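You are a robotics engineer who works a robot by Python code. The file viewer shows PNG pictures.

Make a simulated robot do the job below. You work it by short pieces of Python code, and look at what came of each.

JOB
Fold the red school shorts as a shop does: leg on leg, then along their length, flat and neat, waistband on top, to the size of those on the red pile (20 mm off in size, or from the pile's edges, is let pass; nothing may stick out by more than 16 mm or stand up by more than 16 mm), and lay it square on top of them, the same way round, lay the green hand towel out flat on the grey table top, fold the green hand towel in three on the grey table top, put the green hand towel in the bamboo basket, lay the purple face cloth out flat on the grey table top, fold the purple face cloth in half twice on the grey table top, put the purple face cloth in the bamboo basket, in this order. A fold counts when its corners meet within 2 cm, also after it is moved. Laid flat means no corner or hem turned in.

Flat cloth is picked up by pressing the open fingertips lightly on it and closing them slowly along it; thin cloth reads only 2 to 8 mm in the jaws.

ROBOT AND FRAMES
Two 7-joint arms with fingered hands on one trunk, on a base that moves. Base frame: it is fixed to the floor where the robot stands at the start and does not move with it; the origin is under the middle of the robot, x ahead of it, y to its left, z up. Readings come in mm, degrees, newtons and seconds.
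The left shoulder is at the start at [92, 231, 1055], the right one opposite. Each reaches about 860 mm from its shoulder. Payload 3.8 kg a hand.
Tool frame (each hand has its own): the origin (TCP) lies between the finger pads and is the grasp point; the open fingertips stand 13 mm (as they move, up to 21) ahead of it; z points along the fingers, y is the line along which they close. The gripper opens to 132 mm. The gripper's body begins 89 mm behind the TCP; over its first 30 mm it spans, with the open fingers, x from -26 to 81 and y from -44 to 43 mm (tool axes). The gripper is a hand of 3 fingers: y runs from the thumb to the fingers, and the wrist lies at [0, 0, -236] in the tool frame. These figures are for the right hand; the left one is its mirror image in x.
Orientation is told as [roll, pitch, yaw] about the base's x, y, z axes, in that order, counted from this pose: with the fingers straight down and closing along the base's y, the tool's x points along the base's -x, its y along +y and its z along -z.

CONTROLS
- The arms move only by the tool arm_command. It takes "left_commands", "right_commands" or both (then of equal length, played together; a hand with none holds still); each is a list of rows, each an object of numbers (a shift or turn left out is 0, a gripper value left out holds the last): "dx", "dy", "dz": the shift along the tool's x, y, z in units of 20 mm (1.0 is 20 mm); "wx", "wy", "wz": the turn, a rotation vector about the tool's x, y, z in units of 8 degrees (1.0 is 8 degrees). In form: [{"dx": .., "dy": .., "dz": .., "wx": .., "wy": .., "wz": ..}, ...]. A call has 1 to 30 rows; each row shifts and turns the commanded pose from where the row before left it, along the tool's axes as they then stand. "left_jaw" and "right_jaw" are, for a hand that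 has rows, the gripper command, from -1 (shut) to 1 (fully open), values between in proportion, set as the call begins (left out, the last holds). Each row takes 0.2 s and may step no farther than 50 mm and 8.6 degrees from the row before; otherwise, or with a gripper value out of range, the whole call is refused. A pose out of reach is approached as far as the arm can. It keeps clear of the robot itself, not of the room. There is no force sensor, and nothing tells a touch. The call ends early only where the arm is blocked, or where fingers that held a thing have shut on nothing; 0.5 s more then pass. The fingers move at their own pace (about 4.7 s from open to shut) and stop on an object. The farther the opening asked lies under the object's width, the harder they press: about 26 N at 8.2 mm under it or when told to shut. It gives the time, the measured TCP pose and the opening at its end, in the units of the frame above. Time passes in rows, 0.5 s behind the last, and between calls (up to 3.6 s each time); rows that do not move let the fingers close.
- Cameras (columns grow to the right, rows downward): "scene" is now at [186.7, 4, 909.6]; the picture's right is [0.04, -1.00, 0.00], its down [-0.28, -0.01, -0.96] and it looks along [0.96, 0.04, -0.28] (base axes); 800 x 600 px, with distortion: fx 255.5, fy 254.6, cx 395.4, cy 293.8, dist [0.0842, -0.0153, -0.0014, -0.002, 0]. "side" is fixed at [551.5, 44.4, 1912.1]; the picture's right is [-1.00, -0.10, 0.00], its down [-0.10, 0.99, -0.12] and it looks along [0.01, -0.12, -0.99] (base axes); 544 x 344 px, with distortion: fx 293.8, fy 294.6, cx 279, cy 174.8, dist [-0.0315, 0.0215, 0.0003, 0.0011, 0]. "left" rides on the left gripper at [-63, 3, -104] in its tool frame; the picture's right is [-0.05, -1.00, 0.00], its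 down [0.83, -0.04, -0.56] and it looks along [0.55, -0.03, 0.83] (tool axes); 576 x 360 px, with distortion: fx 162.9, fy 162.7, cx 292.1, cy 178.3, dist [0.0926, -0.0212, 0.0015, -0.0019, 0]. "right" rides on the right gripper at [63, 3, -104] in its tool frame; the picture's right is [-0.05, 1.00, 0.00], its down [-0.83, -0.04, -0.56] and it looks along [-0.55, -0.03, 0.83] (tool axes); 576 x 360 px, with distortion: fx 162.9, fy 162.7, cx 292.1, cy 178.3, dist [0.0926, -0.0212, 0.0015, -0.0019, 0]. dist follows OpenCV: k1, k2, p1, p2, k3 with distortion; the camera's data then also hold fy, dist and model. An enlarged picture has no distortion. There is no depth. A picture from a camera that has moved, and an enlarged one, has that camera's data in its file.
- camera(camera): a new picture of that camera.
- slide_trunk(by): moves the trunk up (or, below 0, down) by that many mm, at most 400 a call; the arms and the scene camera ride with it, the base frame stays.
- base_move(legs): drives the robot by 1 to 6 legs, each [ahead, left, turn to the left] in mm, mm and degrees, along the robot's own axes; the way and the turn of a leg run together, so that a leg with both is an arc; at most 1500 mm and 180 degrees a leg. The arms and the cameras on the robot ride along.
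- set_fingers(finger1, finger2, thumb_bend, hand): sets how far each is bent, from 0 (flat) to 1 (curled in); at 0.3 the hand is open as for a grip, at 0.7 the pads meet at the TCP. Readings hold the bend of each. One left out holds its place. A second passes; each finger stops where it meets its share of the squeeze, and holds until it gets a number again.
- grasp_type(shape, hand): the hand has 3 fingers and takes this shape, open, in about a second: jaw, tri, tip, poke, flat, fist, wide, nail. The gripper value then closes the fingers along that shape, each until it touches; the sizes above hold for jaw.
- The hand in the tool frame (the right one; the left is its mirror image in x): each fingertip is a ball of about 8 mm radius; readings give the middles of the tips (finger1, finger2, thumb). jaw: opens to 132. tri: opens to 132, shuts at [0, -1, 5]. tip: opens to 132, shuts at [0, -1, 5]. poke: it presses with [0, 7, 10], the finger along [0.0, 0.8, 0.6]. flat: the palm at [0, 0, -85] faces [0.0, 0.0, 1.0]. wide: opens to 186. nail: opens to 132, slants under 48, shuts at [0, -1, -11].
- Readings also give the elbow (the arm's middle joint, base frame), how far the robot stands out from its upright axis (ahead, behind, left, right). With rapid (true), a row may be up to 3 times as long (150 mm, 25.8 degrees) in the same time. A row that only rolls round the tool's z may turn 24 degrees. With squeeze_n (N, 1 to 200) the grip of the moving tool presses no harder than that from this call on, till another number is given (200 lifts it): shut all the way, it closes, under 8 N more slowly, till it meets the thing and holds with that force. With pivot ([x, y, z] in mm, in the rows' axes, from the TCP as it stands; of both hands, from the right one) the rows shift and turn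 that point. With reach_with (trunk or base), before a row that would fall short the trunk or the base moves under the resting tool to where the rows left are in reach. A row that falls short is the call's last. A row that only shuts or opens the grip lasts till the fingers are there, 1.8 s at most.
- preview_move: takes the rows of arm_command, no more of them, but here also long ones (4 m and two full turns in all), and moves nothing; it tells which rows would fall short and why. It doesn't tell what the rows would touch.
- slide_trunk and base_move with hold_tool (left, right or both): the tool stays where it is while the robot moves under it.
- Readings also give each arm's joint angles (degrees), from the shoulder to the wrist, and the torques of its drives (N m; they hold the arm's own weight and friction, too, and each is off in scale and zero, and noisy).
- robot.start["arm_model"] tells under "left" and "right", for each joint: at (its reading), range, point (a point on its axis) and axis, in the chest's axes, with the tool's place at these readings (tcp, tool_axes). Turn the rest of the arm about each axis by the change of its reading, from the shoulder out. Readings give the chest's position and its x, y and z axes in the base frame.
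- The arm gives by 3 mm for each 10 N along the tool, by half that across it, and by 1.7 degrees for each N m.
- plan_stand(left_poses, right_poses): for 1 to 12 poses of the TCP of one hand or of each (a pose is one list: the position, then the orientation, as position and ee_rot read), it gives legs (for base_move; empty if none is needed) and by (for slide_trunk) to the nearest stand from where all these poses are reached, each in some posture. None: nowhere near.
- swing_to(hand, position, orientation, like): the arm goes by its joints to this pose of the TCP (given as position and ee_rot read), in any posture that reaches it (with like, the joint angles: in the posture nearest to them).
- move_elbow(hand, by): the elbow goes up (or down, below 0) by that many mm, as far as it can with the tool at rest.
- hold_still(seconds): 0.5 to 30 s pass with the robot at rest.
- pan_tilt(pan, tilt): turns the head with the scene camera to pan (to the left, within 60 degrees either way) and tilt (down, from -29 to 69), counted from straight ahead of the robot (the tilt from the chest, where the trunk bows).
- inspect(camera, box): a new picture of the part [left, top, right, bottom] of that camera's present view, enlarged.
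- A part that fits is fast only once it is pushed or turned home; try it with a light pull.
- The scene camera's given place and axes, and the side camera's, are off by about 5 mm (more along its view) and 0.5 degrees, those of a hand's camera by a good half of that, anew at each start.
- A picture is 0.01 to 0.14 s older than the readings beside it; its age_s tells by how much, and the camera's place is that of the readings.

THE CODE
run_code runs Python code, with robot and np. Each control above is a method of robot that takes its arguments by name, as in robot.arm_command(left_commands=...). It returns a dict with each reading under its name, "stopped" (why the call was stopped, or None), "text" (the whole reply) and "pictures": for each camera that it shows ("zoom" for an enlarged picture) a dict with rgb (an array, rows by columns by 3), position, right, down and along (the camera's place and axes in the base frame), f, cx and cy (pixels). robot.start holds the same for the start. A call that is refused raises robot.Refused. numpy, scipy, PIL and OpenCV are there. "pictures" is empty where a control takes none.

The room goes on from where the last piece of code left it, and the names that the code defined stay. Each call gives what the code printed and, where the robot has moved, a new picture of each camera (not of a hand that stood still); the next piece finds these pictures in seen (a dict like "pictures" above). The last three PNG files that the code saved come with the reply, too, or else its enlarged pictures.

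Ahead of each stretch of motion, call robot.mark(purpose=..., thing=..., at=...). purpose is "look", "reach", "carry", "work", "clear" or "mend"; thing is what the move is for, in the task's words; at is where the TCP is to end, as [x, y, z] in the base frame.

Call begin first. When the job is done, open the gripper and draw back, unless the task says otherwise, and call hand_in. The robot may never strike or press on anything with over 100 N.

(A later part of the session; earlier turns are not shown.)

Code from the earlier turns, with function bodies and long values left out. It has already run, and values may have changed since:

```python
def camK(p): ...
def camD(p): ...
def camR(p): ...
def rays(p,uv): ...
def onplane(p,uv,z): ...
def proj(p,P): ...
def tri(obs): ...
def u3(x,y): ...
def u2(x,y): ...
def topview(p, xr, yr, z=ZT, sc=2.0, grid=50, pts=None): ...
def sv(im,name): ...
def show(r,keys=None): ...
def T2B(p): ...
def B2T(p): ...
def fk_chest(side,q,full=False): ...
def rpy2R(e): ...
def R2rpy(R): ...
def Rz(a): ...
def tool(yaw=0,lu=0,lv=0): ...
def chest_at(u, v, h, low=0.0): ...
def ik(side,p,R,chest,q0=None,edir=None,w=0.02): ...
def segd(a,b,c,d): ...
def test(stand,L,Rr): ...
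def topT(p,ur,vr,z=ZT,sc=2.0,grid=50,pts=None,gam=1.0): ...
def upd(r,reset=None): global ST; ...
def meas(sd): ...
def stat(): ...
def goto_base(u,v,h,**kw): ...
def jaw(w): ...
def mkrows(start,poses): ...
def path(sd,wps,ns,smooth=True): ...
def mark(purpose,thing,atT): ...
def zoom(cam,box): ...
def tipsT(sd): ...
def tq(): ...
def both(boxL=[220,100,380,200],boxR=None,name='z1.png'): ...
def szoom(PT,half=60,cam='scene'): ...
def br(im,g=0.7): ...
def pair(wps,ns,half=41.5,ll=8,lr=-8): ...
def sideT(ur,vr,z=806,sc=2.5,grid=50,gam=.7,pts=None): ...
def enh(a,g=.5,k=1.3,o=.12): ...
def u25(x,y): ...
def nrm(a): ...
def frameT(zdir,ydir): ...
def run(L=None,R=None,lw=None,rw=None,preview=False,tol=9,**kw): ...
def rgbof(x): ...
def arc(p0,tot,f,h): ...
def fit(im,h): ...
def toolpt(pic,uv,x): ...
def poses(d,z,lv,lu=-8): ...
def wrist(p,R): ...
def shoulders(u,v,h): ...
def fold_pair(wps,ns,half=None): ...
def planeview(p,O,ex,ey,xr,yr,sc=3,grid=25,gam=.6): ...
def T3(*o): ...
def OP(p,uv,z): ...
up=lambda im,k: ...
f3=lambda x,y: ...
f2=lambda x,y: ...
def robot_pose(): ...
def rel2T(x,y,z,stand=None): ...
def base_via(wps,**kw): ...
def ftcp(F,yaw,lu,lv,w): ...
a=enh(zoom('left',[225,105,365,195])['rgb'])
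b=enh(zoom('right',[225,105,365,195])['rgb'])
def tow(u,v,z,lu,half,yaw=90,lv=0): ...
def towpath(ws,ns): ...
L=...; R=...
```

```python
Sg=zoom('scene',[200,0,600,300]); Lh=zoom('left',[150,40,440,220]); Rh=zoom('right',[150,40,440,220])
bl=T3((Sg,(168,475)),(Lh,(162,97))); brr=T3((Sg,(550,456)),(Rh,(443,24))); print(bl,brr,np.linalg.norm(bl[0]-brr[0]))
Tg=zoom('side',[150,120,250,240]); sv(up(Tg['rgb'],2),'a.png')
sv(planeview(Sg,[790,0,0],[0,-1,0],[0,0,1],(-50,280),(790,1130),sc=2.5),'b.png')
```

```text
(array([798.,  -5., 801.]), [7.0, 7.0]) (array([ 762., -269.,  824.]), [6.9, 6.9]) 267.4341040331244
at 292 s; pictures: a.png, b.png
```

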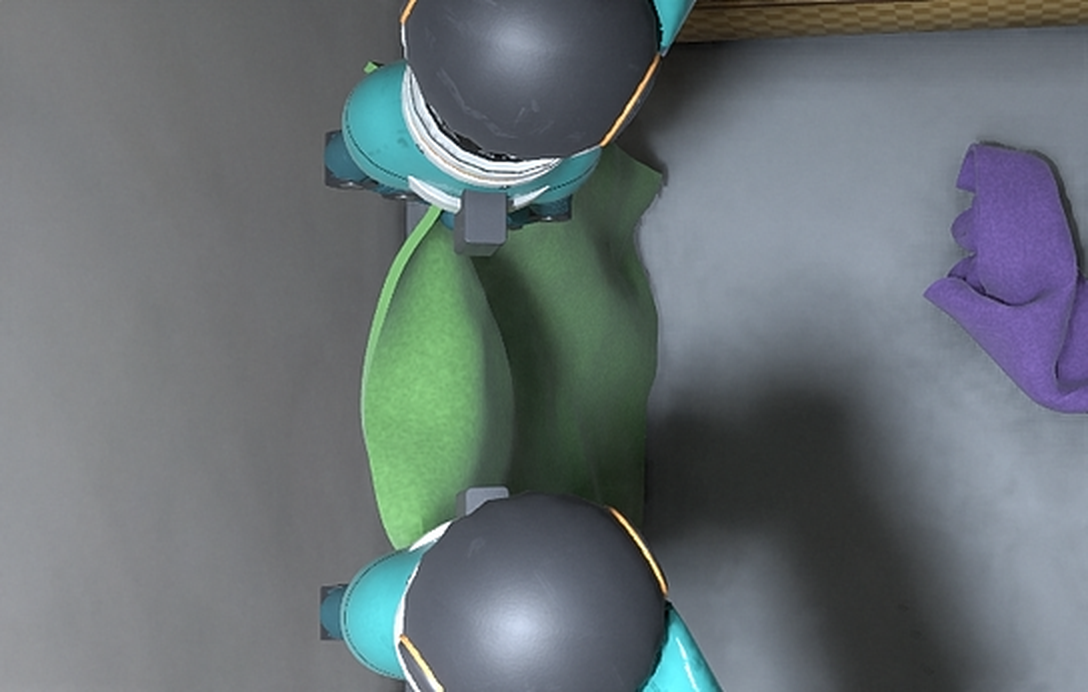

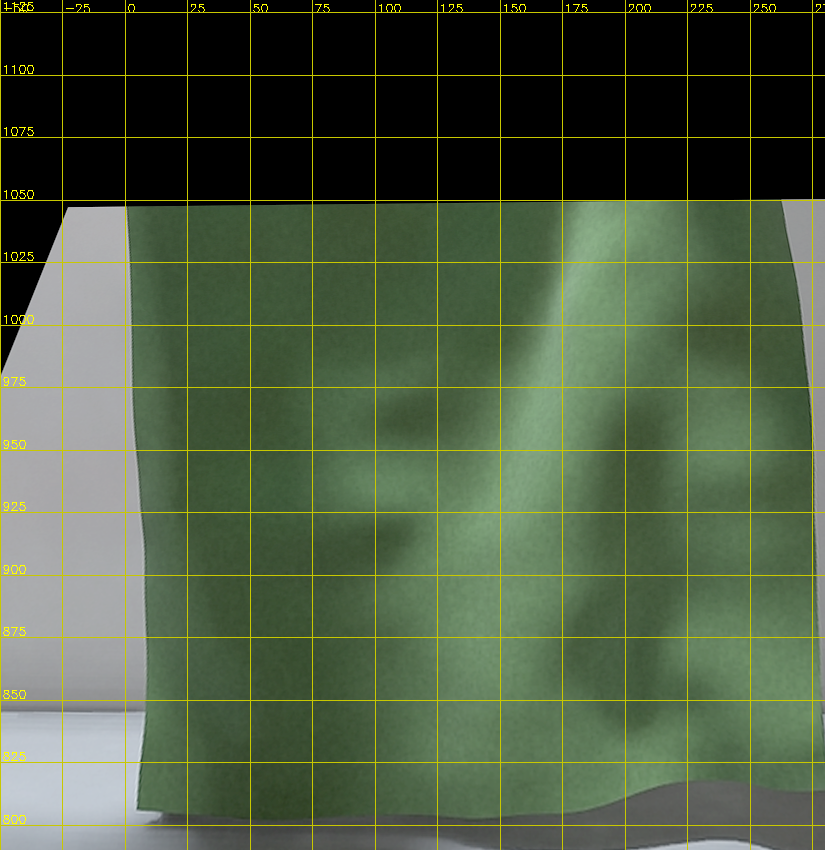

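```python
mark('carry','green hand towel',[818,59,826])
r=robot.slide_trunk(by=65); upd(r,reset=('left','right')); stat()
r=base_via([(135,140,0)]); print(r['stopped']); stat()
def lay(ws,ns,vl=249,vr=62,dr=22):
    """ws: (u,z,lean,f) for the left pinch; the right one is dr shorter: f=0 hanging (lower), f=1 laid (nearer)"""
    return (path('left',[([u,vl,z],tool(90,lu,3)) for u,z,lu,f in ws],ns),
            path('right',[([u-dr*f,vr,z-dr*(1-f)],tool(90,lu,-3)) for u,z,lu,f in ws],ns))
L,R=lay([(560,1262,-24,0),(432,1240,-22,0),(450,1200,-20,.05),(640,1008,-20,.5),(800,856,-26,.95),(840,828,-28,1)],[3,3,2,5,5,2])
run(L,R,preview=True)
```

```text
left T [ 784.6  -15.4 1273.5] rpyT [-24.5  -0.1  90. ] w 0.0 err [0. 0. 0.] elbow [ 535.  198. 1342.] q [118.  53. -61.  77. -92. 104.  53.]
right T [ 784.1 -184.6 1272.7] rpyT [-24.6   0.2  90.1] w 0.0 err [0. 0. 0.] elbow [ 542. -386. 1320.] q [ 116.   30.  -47.   62.   72. -110. -129.]
robot T [ 219.5 -138.1] -2.7 chest z 1177.5 t 292.9 stopped None
None
left T [ 689.9  289.8 1277.5] rpyT [-24.8  -0.1  92.8] w 0.0 err [0. 0. 0.] elbow [ 432.  491. 1344.] q [118.  53. -61.  77. -92. 104.  53.]
right T [ 698.4  120.3 1277. ] rpyT [-24.9   0.2  92.9] w 0.0 err [0. 0. 0.] elbow [ 469.  -92. 1322.] q [ 117.   30.  -47.   62.   72. -110. -129.]
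robot T [134.4 138.2] 0.4 chest z 1177.6 t 296.4 stopped None
left_commands 20 rows, max step 62 mm 1.5 deg
right_commands 20 rows, max step 59 mm 1.3 deg
every row is in reach
left fingertips at the last pose, as now bent (base frame): [[793.0, 374.0, 820.0], [795.0, 350.0, 821.0], [807.0, 364.0, 827.0]]
right fingertips at the last pose, as now bent (base frame): [[797.0, 163.0, 820.0], [795.0, 187.0, 821.0], [807.0, 176.0, 827.0]]
at 297 s; pictures: scene, right, left, side
```

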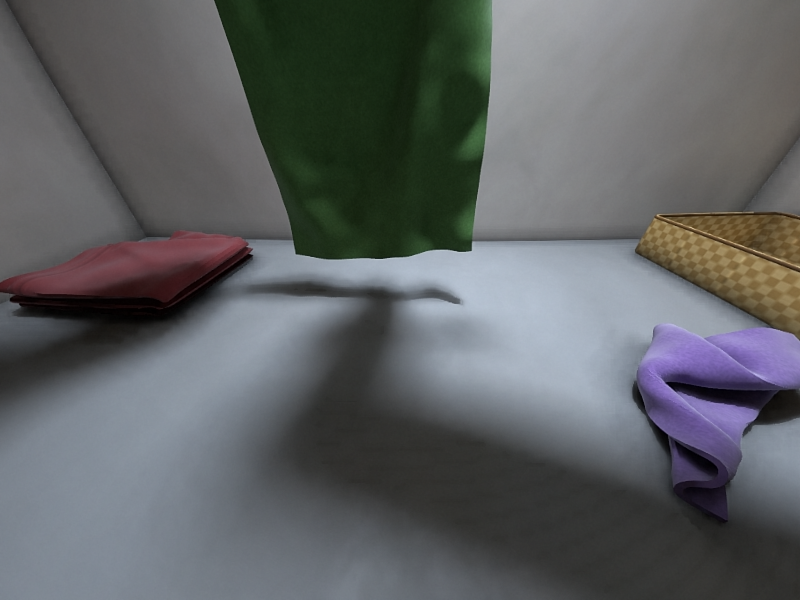

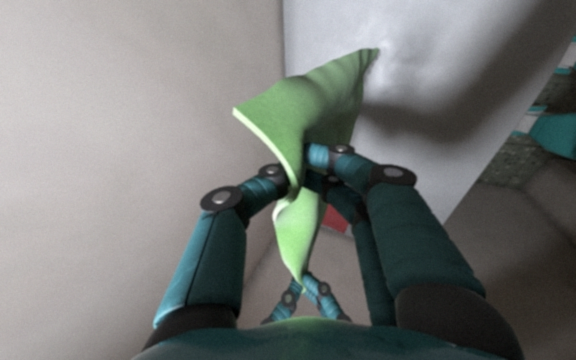

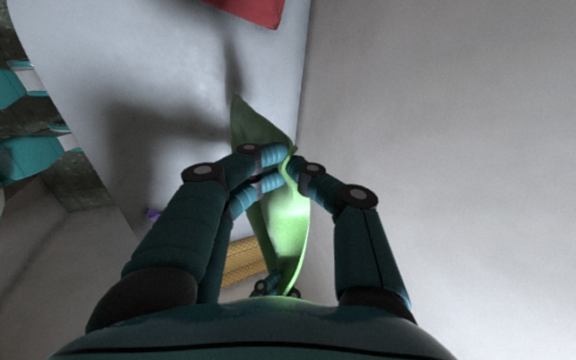

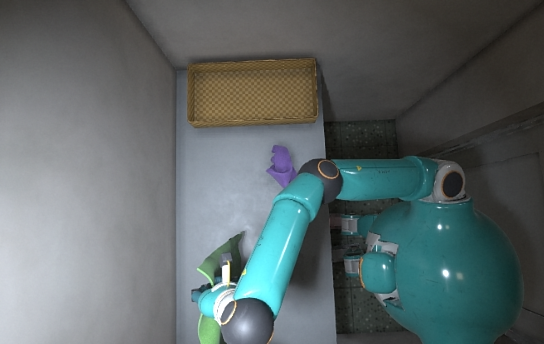

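```python
L,R=lay([(570,1266,-24,0),(428,1236,-22,0)],[6,8],vl=250,vr=68,dr=15)
run(L,R); stat()
L,R=lay([(452,1200,-20,.05),(645,1008,-20,.5),(802,858,-26,.95),(838,830,-28,1)],[3,8,7,3],vl=250,vr=68,dr=15)
run(L,R); stat()
sv(sideT((370,940),(-60,340),z=804,sc=1.8,grid=50),'a.png'); both([150,40,440,220],name='b.png')
```

```text
left T [ 427.8  250.6 1235.8] rpyT [-22.1   2.8  89.6] w 0.0 err [-0.2  0.6 -0.2] elbow [ 364.  552. 1385.] q [127.  68. -56. 128. -61.  99.  95.]
right T [ 427.1   68.9 1220.5] rpyT [-22.   -2.8  90.6] w 0.0 err [-0.9  0.9 -0.5] elbow [ 399. -230. 1382.] q [ 126.   58.  -55.  127.  115. -100.  -77.]
robot T [134.4 138.5] 0.5 chest z 1177.9 t 302.3 stopped None
left T [838.4 250.1 830.2] rpyT [-28.1   3.   89.1] w 0.0 err [0.4 0.1 0.2] elbow [ 482.  413. 1119.] q [  84.   28.  -81.   48. -110.   51.   46.]
right T [822.7  69.4 829.3] rpyT [-27.9  -3.1  90.6] w 0.0 err [-0.3  1.4 -0.7] elbow [ 484. -120. 1116.] q [  84.   25.  -80.   51.   66.  -54. -127.]
robot T [134.4 138.5] 0.5 chest z 1177.7 t 307.5 stopped None
at 307 s; pictures: scene, right, left, side, a.png, b.png
```

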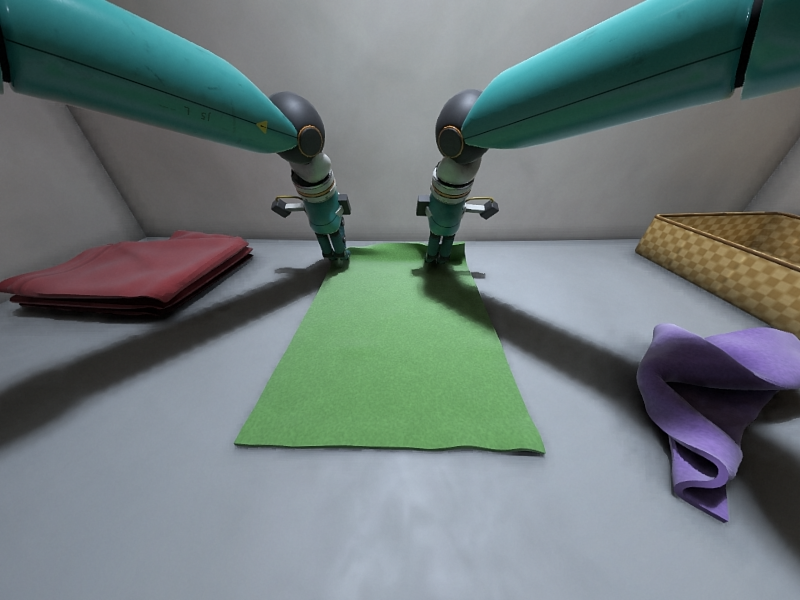

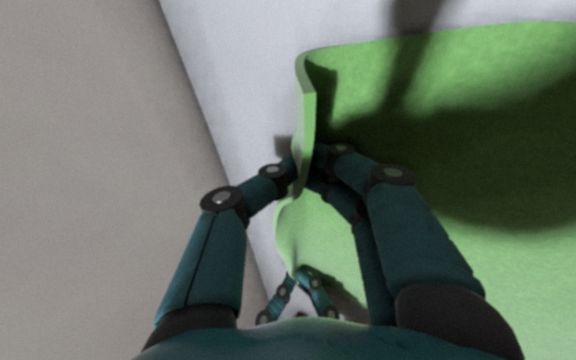

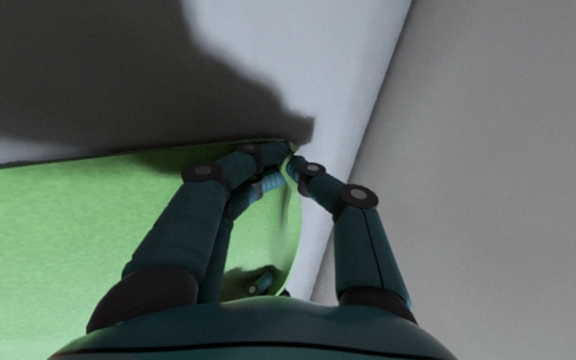

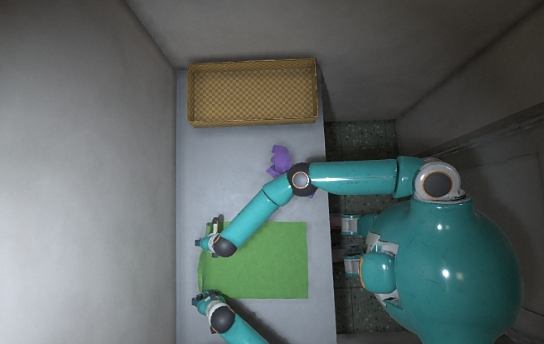

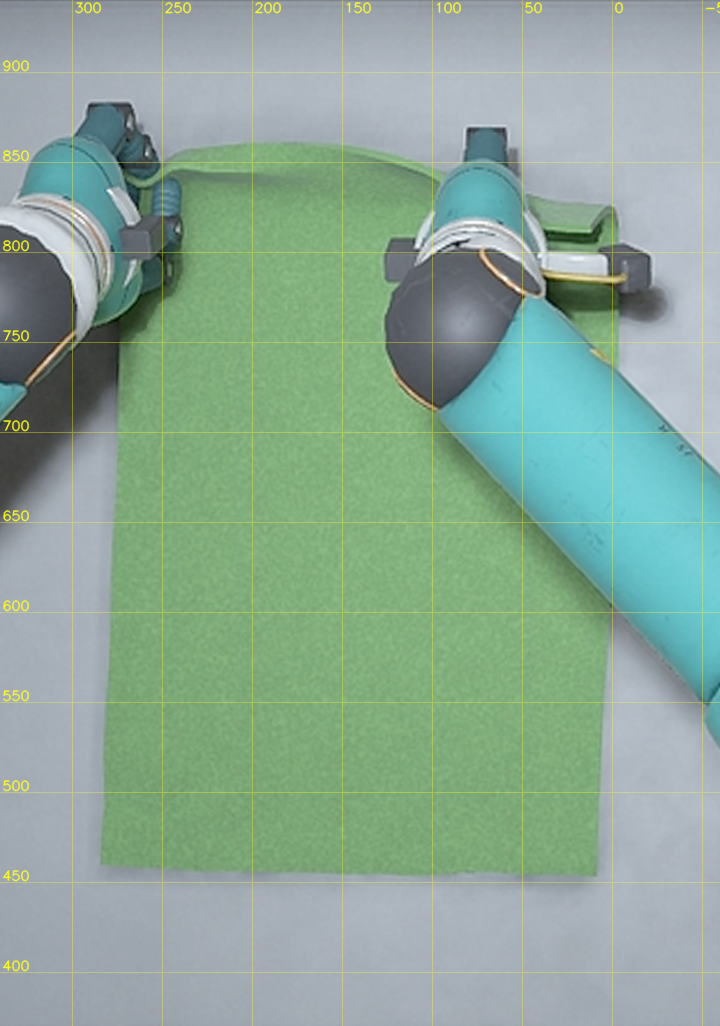

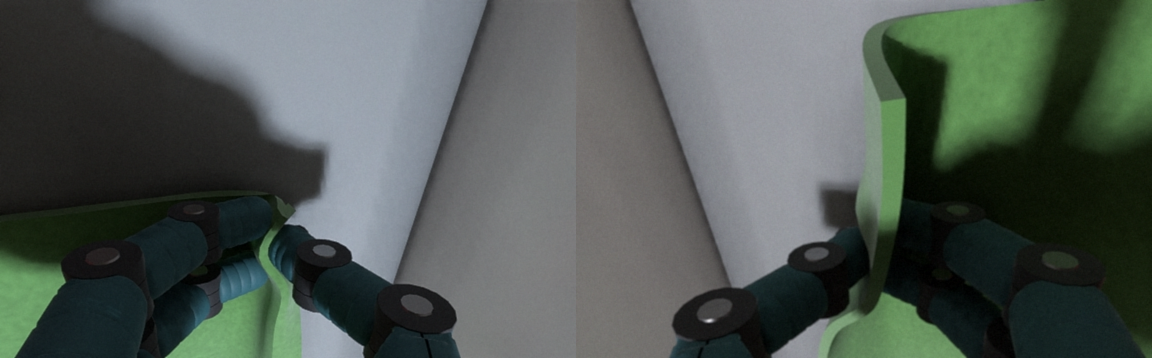

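```python
mark('clear','green hand towel',[830,68,880])
L=path('left',[([846,250,837],None),([850,250,850],None),([835,251,885],None)],[3,3,2])
R=path('right',[([832,68,837],None),([837,68,851],None),([825,67,890],None)],[3,3,2])
run(L,R,lw=40,rw=40)
mark('reach','green hand towel',[464,32,850])
L=path('left',[([640,254,900],tool(90,-14,3)),([470,256,855],tool(89,-2,2))],[5,6])
R=path('right',[([635,50,900],tool(90,-14,-3)),([463,32,855],tool(89,-2,-2))],[5,6])
run(L,R); stat()
Tf=sideT((400,940),(-40,330),z=804,sc=2,grid=50); sv(Tf,'a.png')
a=topT(zoom('left',[190,60,400,200]),(420,530),(210,320),z=803,sc=5,grid=10,gam=.7,pts=[t[:2] for t in tipsT('left')]) 
b=topT(zoom('right',[190,60,400,200]),(420,530),(-20,90),z=803,sc=5,grid=10,gam=.7,pts=[t[:2] for t in tipsT('right')])
sv(np.hstack([a,b]),'b.png')
sv(br(zoom('scene',[290,215,510,315])['rgb']),'c.png')
```

```text
left T [469.9 255.5 855.3] rpyT [-2.1  2.2 88.8] w 41.0 err [-0.1 -0.5  0.3] elbow [ 437.  553. 1164.] q [  82.   55.  -84.  127. -106.   75.   90.]
right T [462.   32.7 855.1] rpyT [-2.2 -2.1 89.1] w 39.4 err [-1.   0.7  0.1] elbow [ 443. -267. 1156.] q [ 81.  53. -83. 128.  73. -77. -85.]
robot T [134.4 138.5] 0.5 chest z 1177.8 t 312.7 stopped None
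at 313 s; pictures: scene, right, left, side, a.png, b.png, c.png
```

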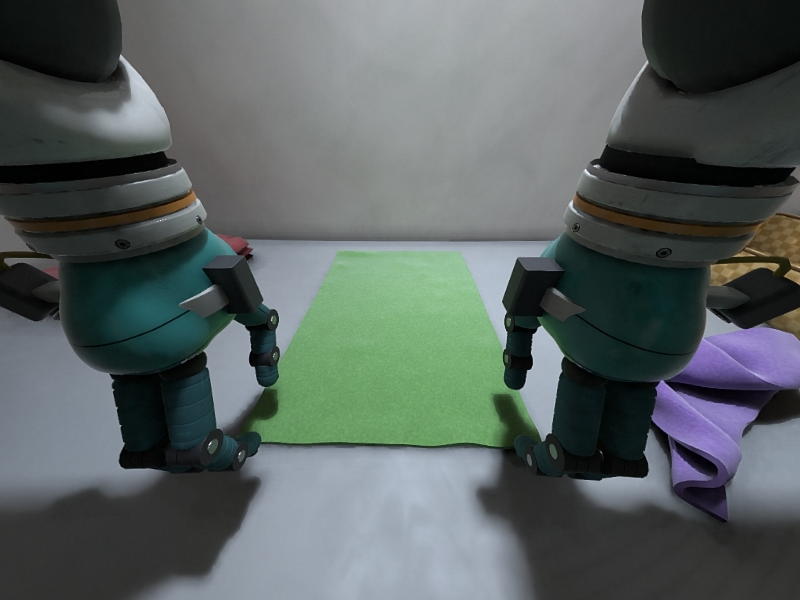

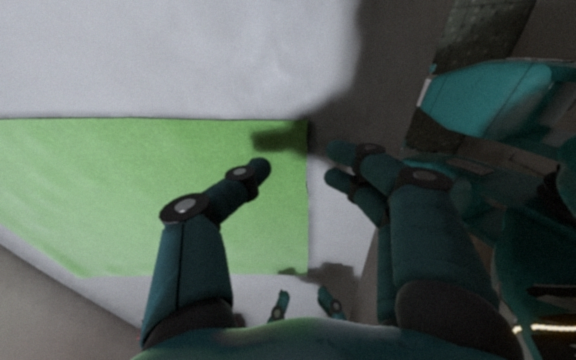

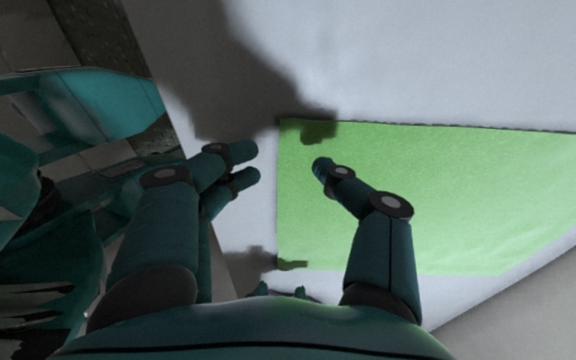

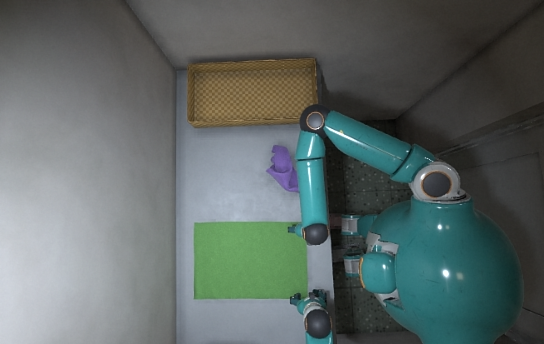

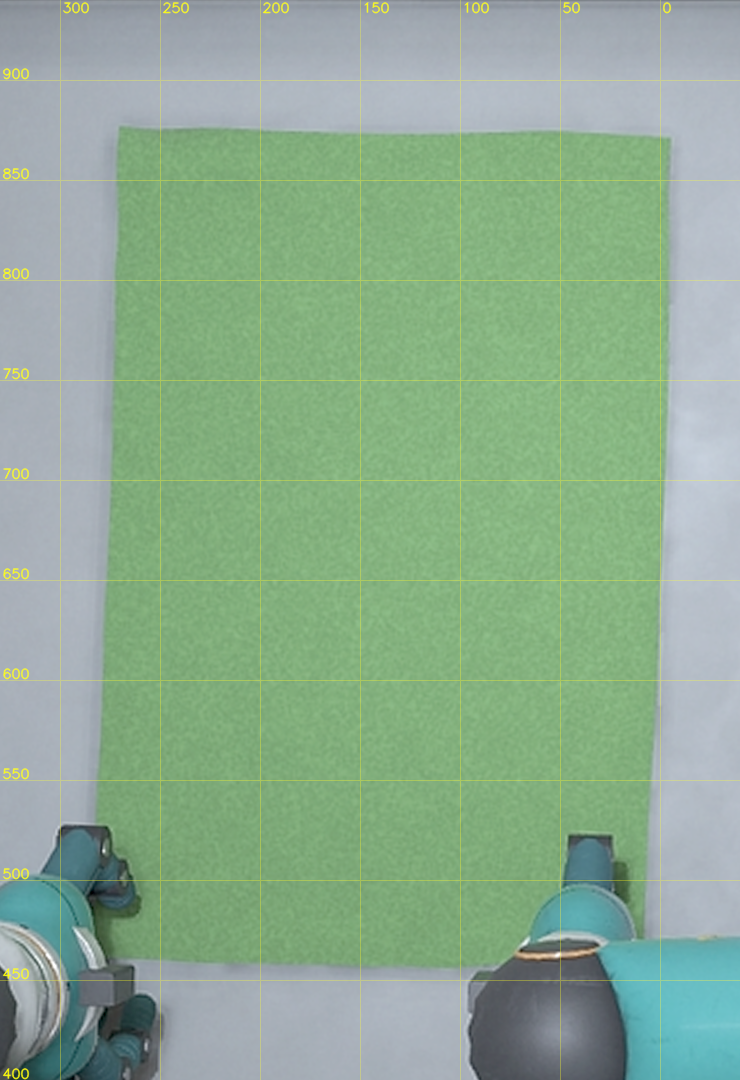

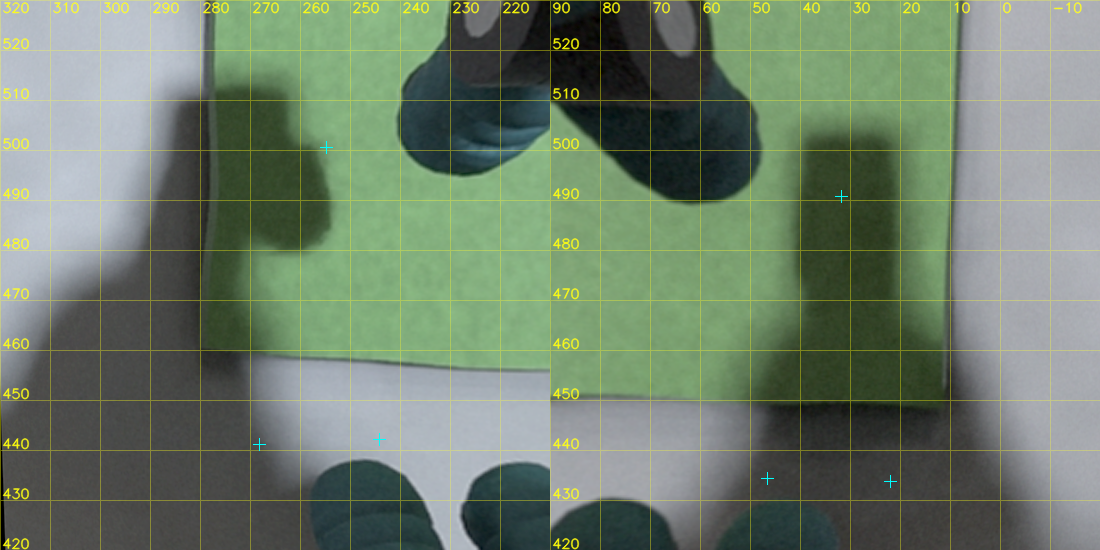

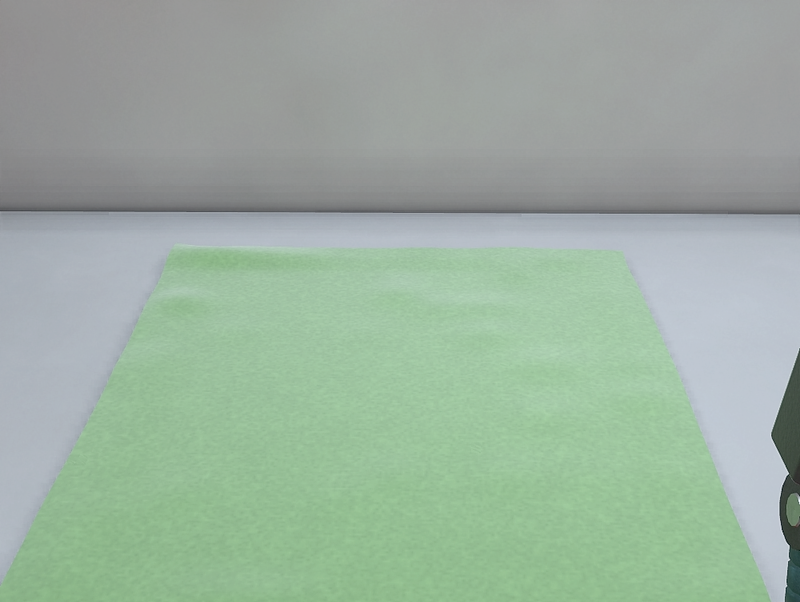

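```python
mark('reach','green hand towel',[464,33,818])
L=path('left',[([474,257,830],tool(88,-3,0)),([474,257,818.5],None)],[2,2])
R=path('right',[([464,33,830],tool(89,-3,0)),([464,33,817.5],None)],[2,2])
run(L,R); stat()
L=path('left',[([487,256.5,818.5],None)],[8]); R=path('right',[([477,32.7,817.5],None)],[8])
run(L,R,lw=1,rw=1,squeeze_n=14); stat()
a=enh(zoom('left',[225,105,365,195])['rgb']); b=enh(zoom('right',[225,105,365,195])['rgb'])
sv(np.hstack([a,b]),'a.png')
```

```text
left T [474.3 256.6 819.4] rpyT [-3.1  0.1 87.8] w 40.9 err [ 0.3 -0.4  0.9] elbow [ 443.  542. 1146.] q [  81.   52.  -88.  124. -111.   74.   91.]
right T [463.2  34.4 817.6] rpyT [-2.8 -0.3 89.1] w 39.5 err [-0.8  1.4  0.1] elbow [ 447. -255. 1132.] q [ 79.  50. -87. 125.  68. -77. -84.]
robot T [134.4 138.5] 0.5 chest z 1177.7 t 313.9 stopped None
left T [487.3 255.5 821. ] rpyT [-3.3  0.2 87.9] w 0.0 err [ 0.3 -1.   2.5] elbow [ 444.  540. 1147.] q [  81.   51.  -88.  122. -110.   74.   88.]
right T [475.2  34.8 818.3] rpyT [-3.  -0.3 89.1] w 0.0 err [-1.8  2.1  0.8] elbow [ 448. -254. 1134.] q [ 79.  49. -86. 123.  68. -76. -86.]
robot T [134.4 138.5] 0.5 chest z 1177.6 t 316.0 stopped None
at 316 s; pictures: scene, right, left, side, a.png
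```

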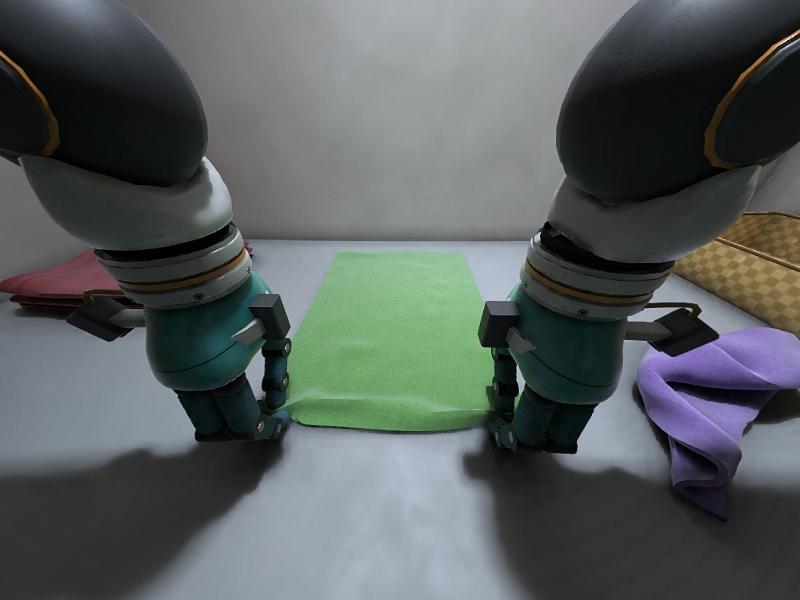

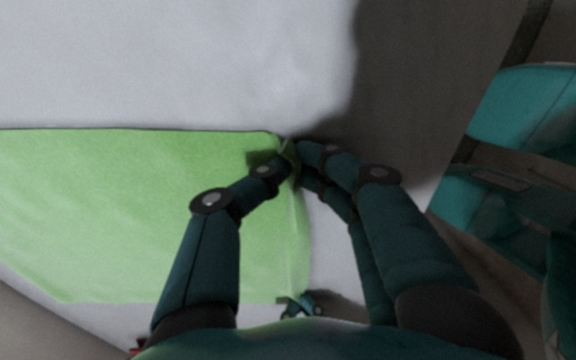

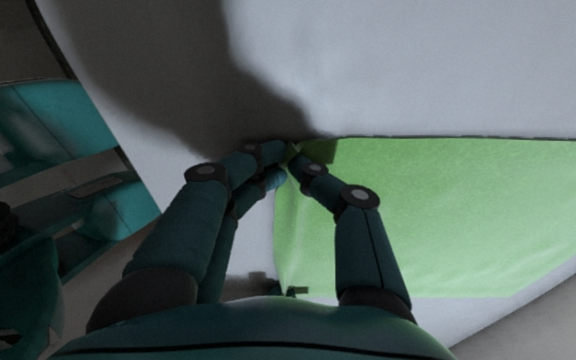

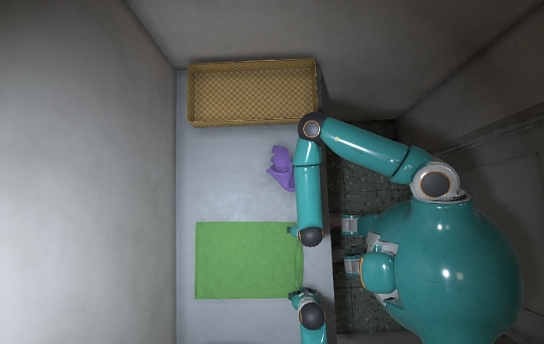

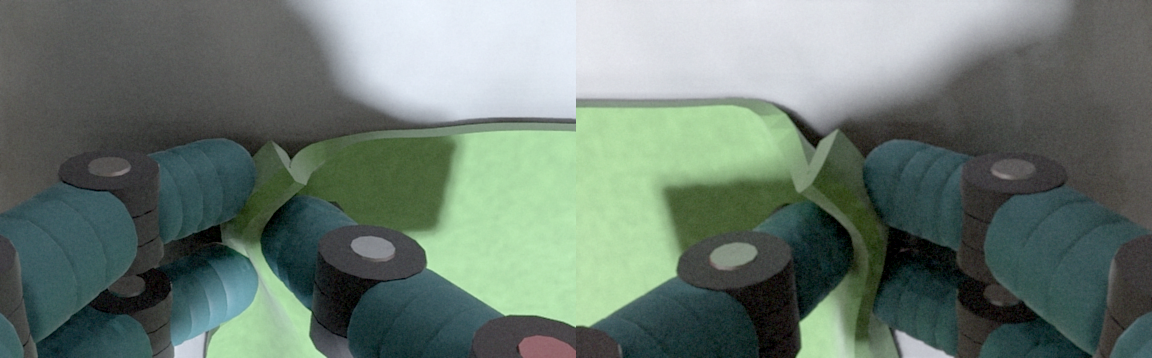

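```python
def foldarc(p0,p1,H,yaw,lu0,lu1,lv=0):
    p0=np.array(p0,float);p1=np.array(p1,float); out=[]
    for f,h in((.06,.33),(.25,.80),(.5,1.),(.75,.80),(.93,.33),(1,0)):
        p=p0+(p1-p0)*f; p[2]=p0[2]+(p1[2]-p0[2])*f+H*h; out.append((p,tool(yaw,lu0+(lu1-lu0)*f,lv)))
    return out
mark('work','green hand towel',[682,26,832])
NS=[2,3,2,2,2,2]
L=path('left',foldarc([487,256.5,818.5],[692,250,833],76,88,-3,-2),NS)
R=path('right',foldarc([477,32.7,817.5],[682,26,832],76,88.5,-3,-2),NS)
run(L,R); stat()
a=enh(zoom('left',[150,60,400,215])['rgb']); b=enh(zoom('right',[190,60,440,215])['rgb'])
sv(np.hstack([a,b]),'b.png')
sv(sideT((540,940),(-40,330),z=808,sc=2.4,grid=25),'a.png')
```

```text
left T [692.3 249.7 833.5] rpyT [-2.2  0.  88.1] w 0.0 err [ 0.3 -0.3  0.5] elbow [ 479.  455. 1145.] q [ 86.  36. -83.  69. -93.  74.  50.]
right T [680.9  27.3 832.4] rpyT [-2.2  0.  88.7] w 0.0 err [-1.1  1.3  0.4] elbow [ 477. -187. 1141.] q [  85.   38.  -81.   74.   84.  -75. -125.]
robot T [134.4 138.5] 0.5 chest z 1177.7 t 319.5 stopped None
at 319 s; pictures: scene, right, left, side, b.png, a.png
```

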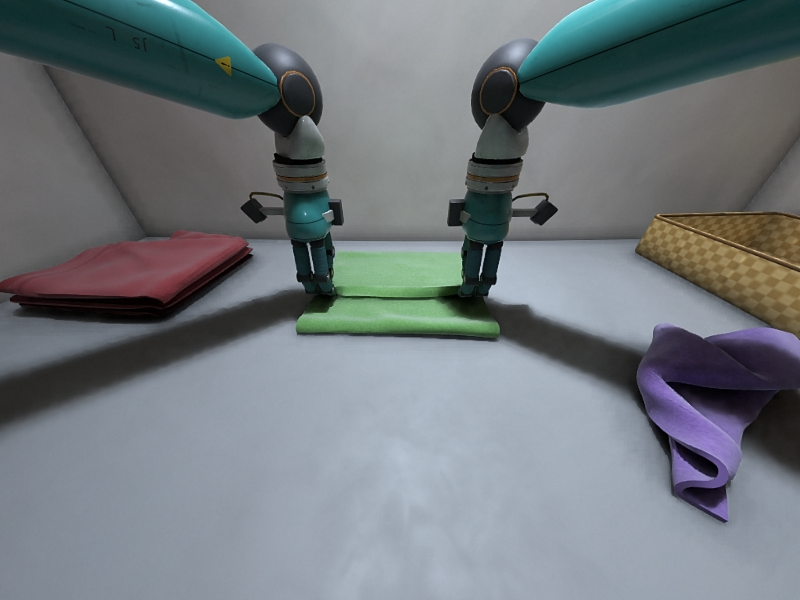

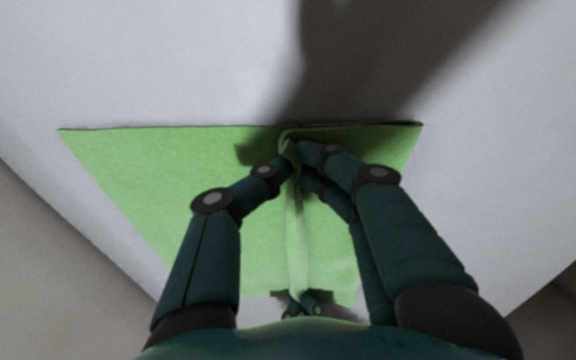

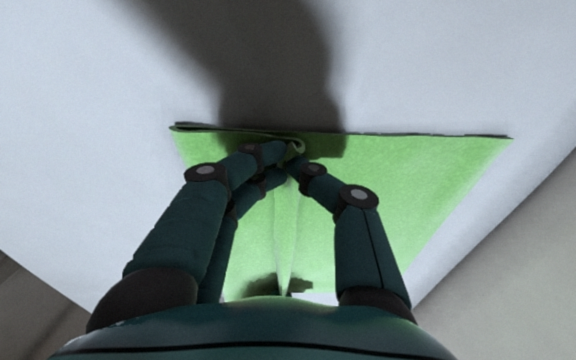

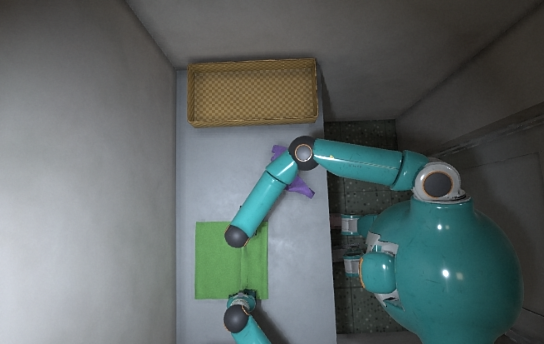

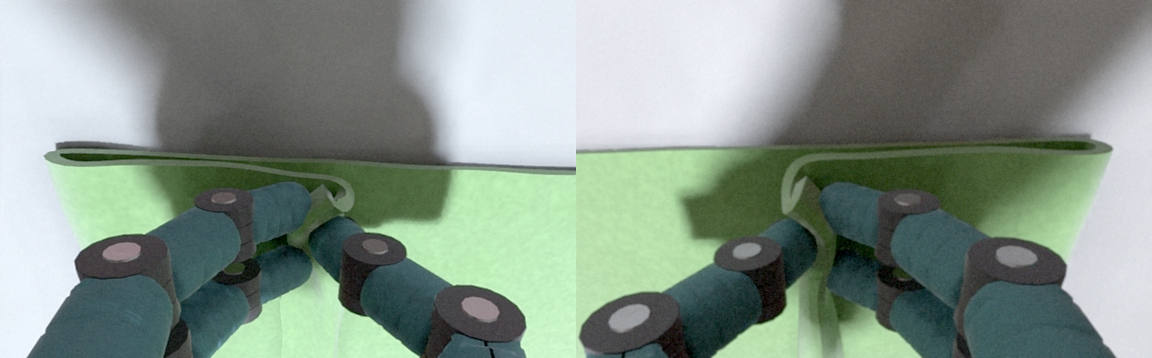

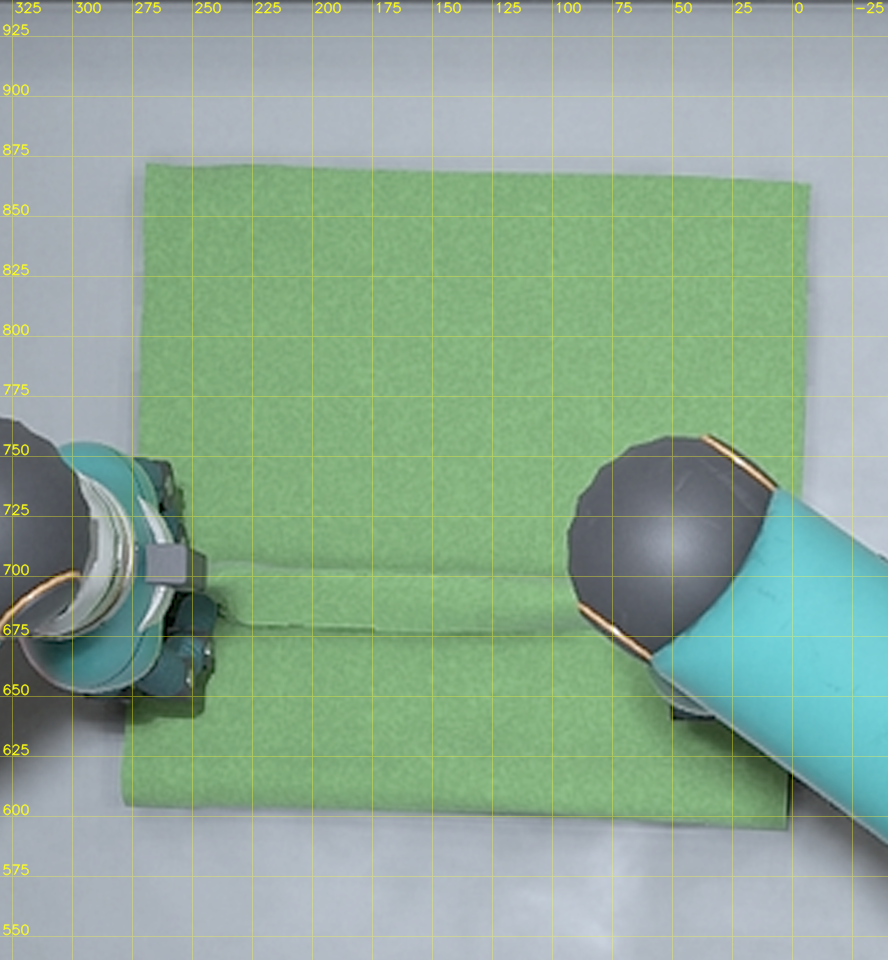

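```python
L=path('left',[([678,250.4,856],None),([661,251,856],None),([663,251,833],None)],[2,2,2])
R=path('right',[([668,26.4,855],None),([652,27,855],None),([654,27,832],None)],[2,2,2])
run(L,R); stat()
a=enh(zoom('left',[150,60,400,215])['rgb']); b=enh(zoom('right',[190,60,440,215])['rgb'])
sv(np.hstack([a,b]),'b.png')
sv(sideT((540,940),(-40,330),z=808,sc=2.4,grid=25),'a.png')
```

```text
left T [662.9 250.4 833.3] rpyT [-2.2 -0.1 88.1] w 0.0 err [-0.1 -0.6  0.3] elbow [ 474.  476. 1148.] q [ 86.  40. -83.  79. -95.  74.  56.]
right T [652.9  28.2 830.7] rpyT [-2.2  0.  88.6] w 0.0 err [-1.1  1.2 -1.3] elbow [ 472. -204. 1144.] q [  84.   41.  -82.   82.   83.  -75. -119.]
robot T [134.4 138.4] 0.5 chest z 1177.5 t 321.3 stopped None
at 321 s; pictures: scene, right, left, side, b.png, a.png
```

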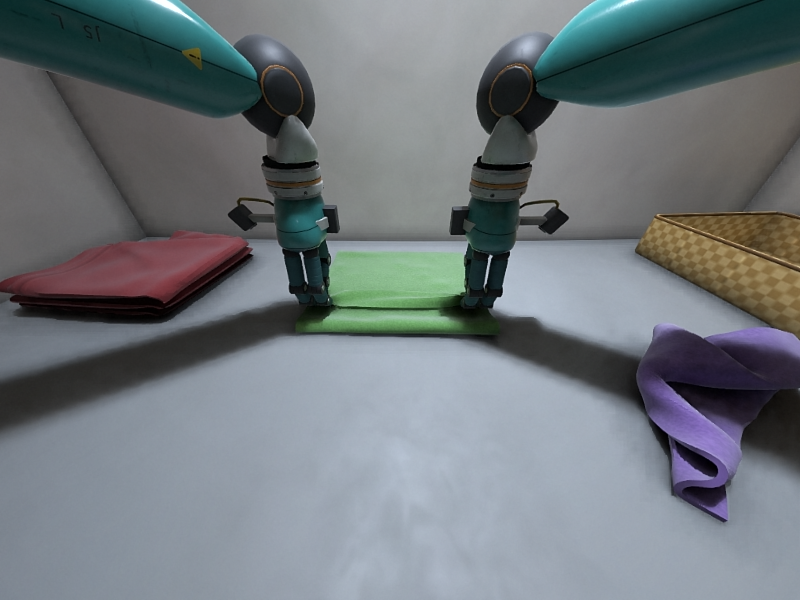

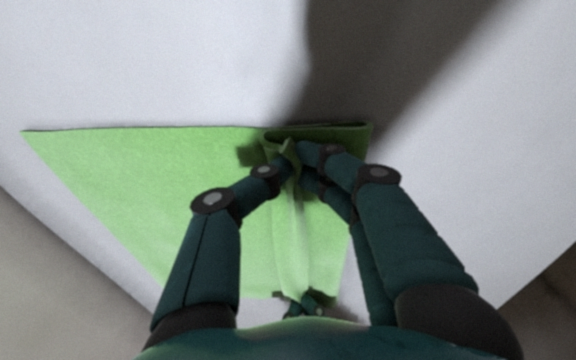

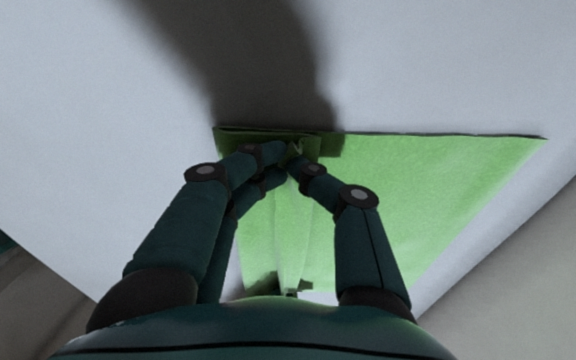

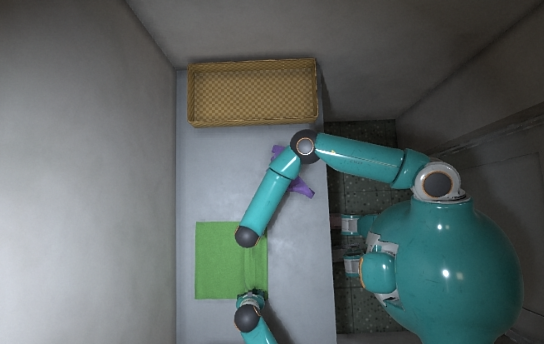

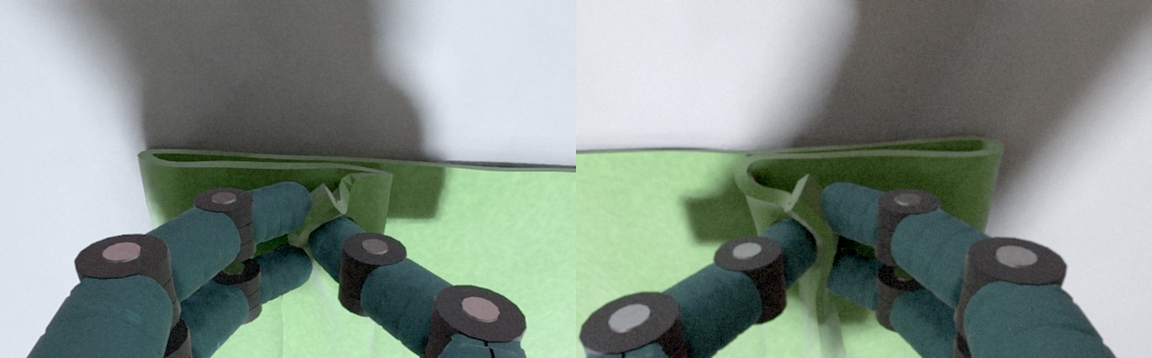

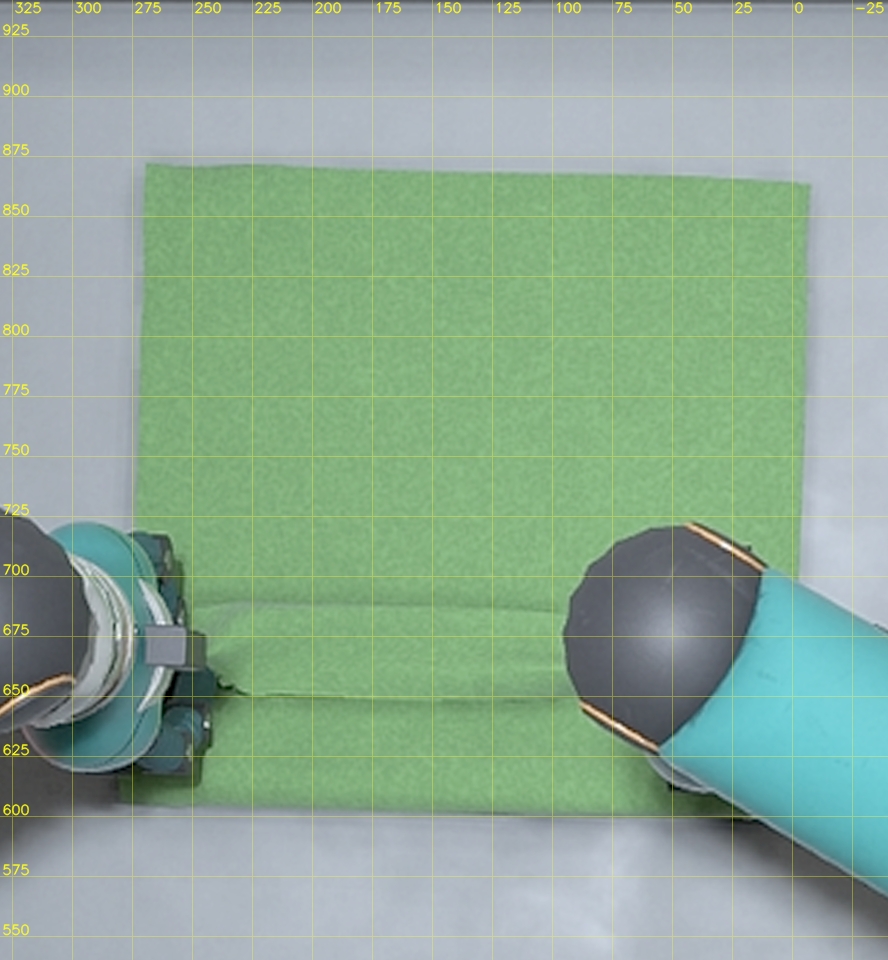

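```python
mark('work','green hand towel',[664,27,831])
pts=[(650,872),(606,919),(566,894),(590,911),(632,873),(674,833)]
L=path('left',[([x,256.5-(x-487)*0.032,z],None) for x,z in pts],[2,2,2,1,2,3],smooth=False)
R=path('right',[([x-10,32.7-(x-487)*0.032,z-1],None) for x,z in pts],[2,2,2,1,2,3],smooth=False)
run(L,R); stat()
a=enh(zoom('left',[150,60,400,215])['rgb']); b=enh(zoom('right',[190,60,440,215])['rgb'])
sv(np.hstack([a,b]),'b.png')
sv(sideT((540,940),(-40,330),z=808,sc=2.4,grid=25),'a.png')
```

```text
left T [673.7 250.1 833.5] rpyT [-2.   0.  88.1] w 0.0 err [-0.3 -0.4  0.5] elbow [ 475.  468. 1145.] q [ 85.  38. -82.  75. -95.  74.  53.]
right T [663.2  28.1 832. ] rpyT [-2.1  0.  88.7] w 0.0 err [-0.8  1.4  0. ] elbow [ 472. -197. 1140.] q [  84.   40.  -80.   79.   83.  -75. -121.]
robot T [134.4 138.5] 0.5 chest z 1178.2 t 324.1 stopped None
at 324 s; pictures: scene, right, left, side, b.png, a.png
```

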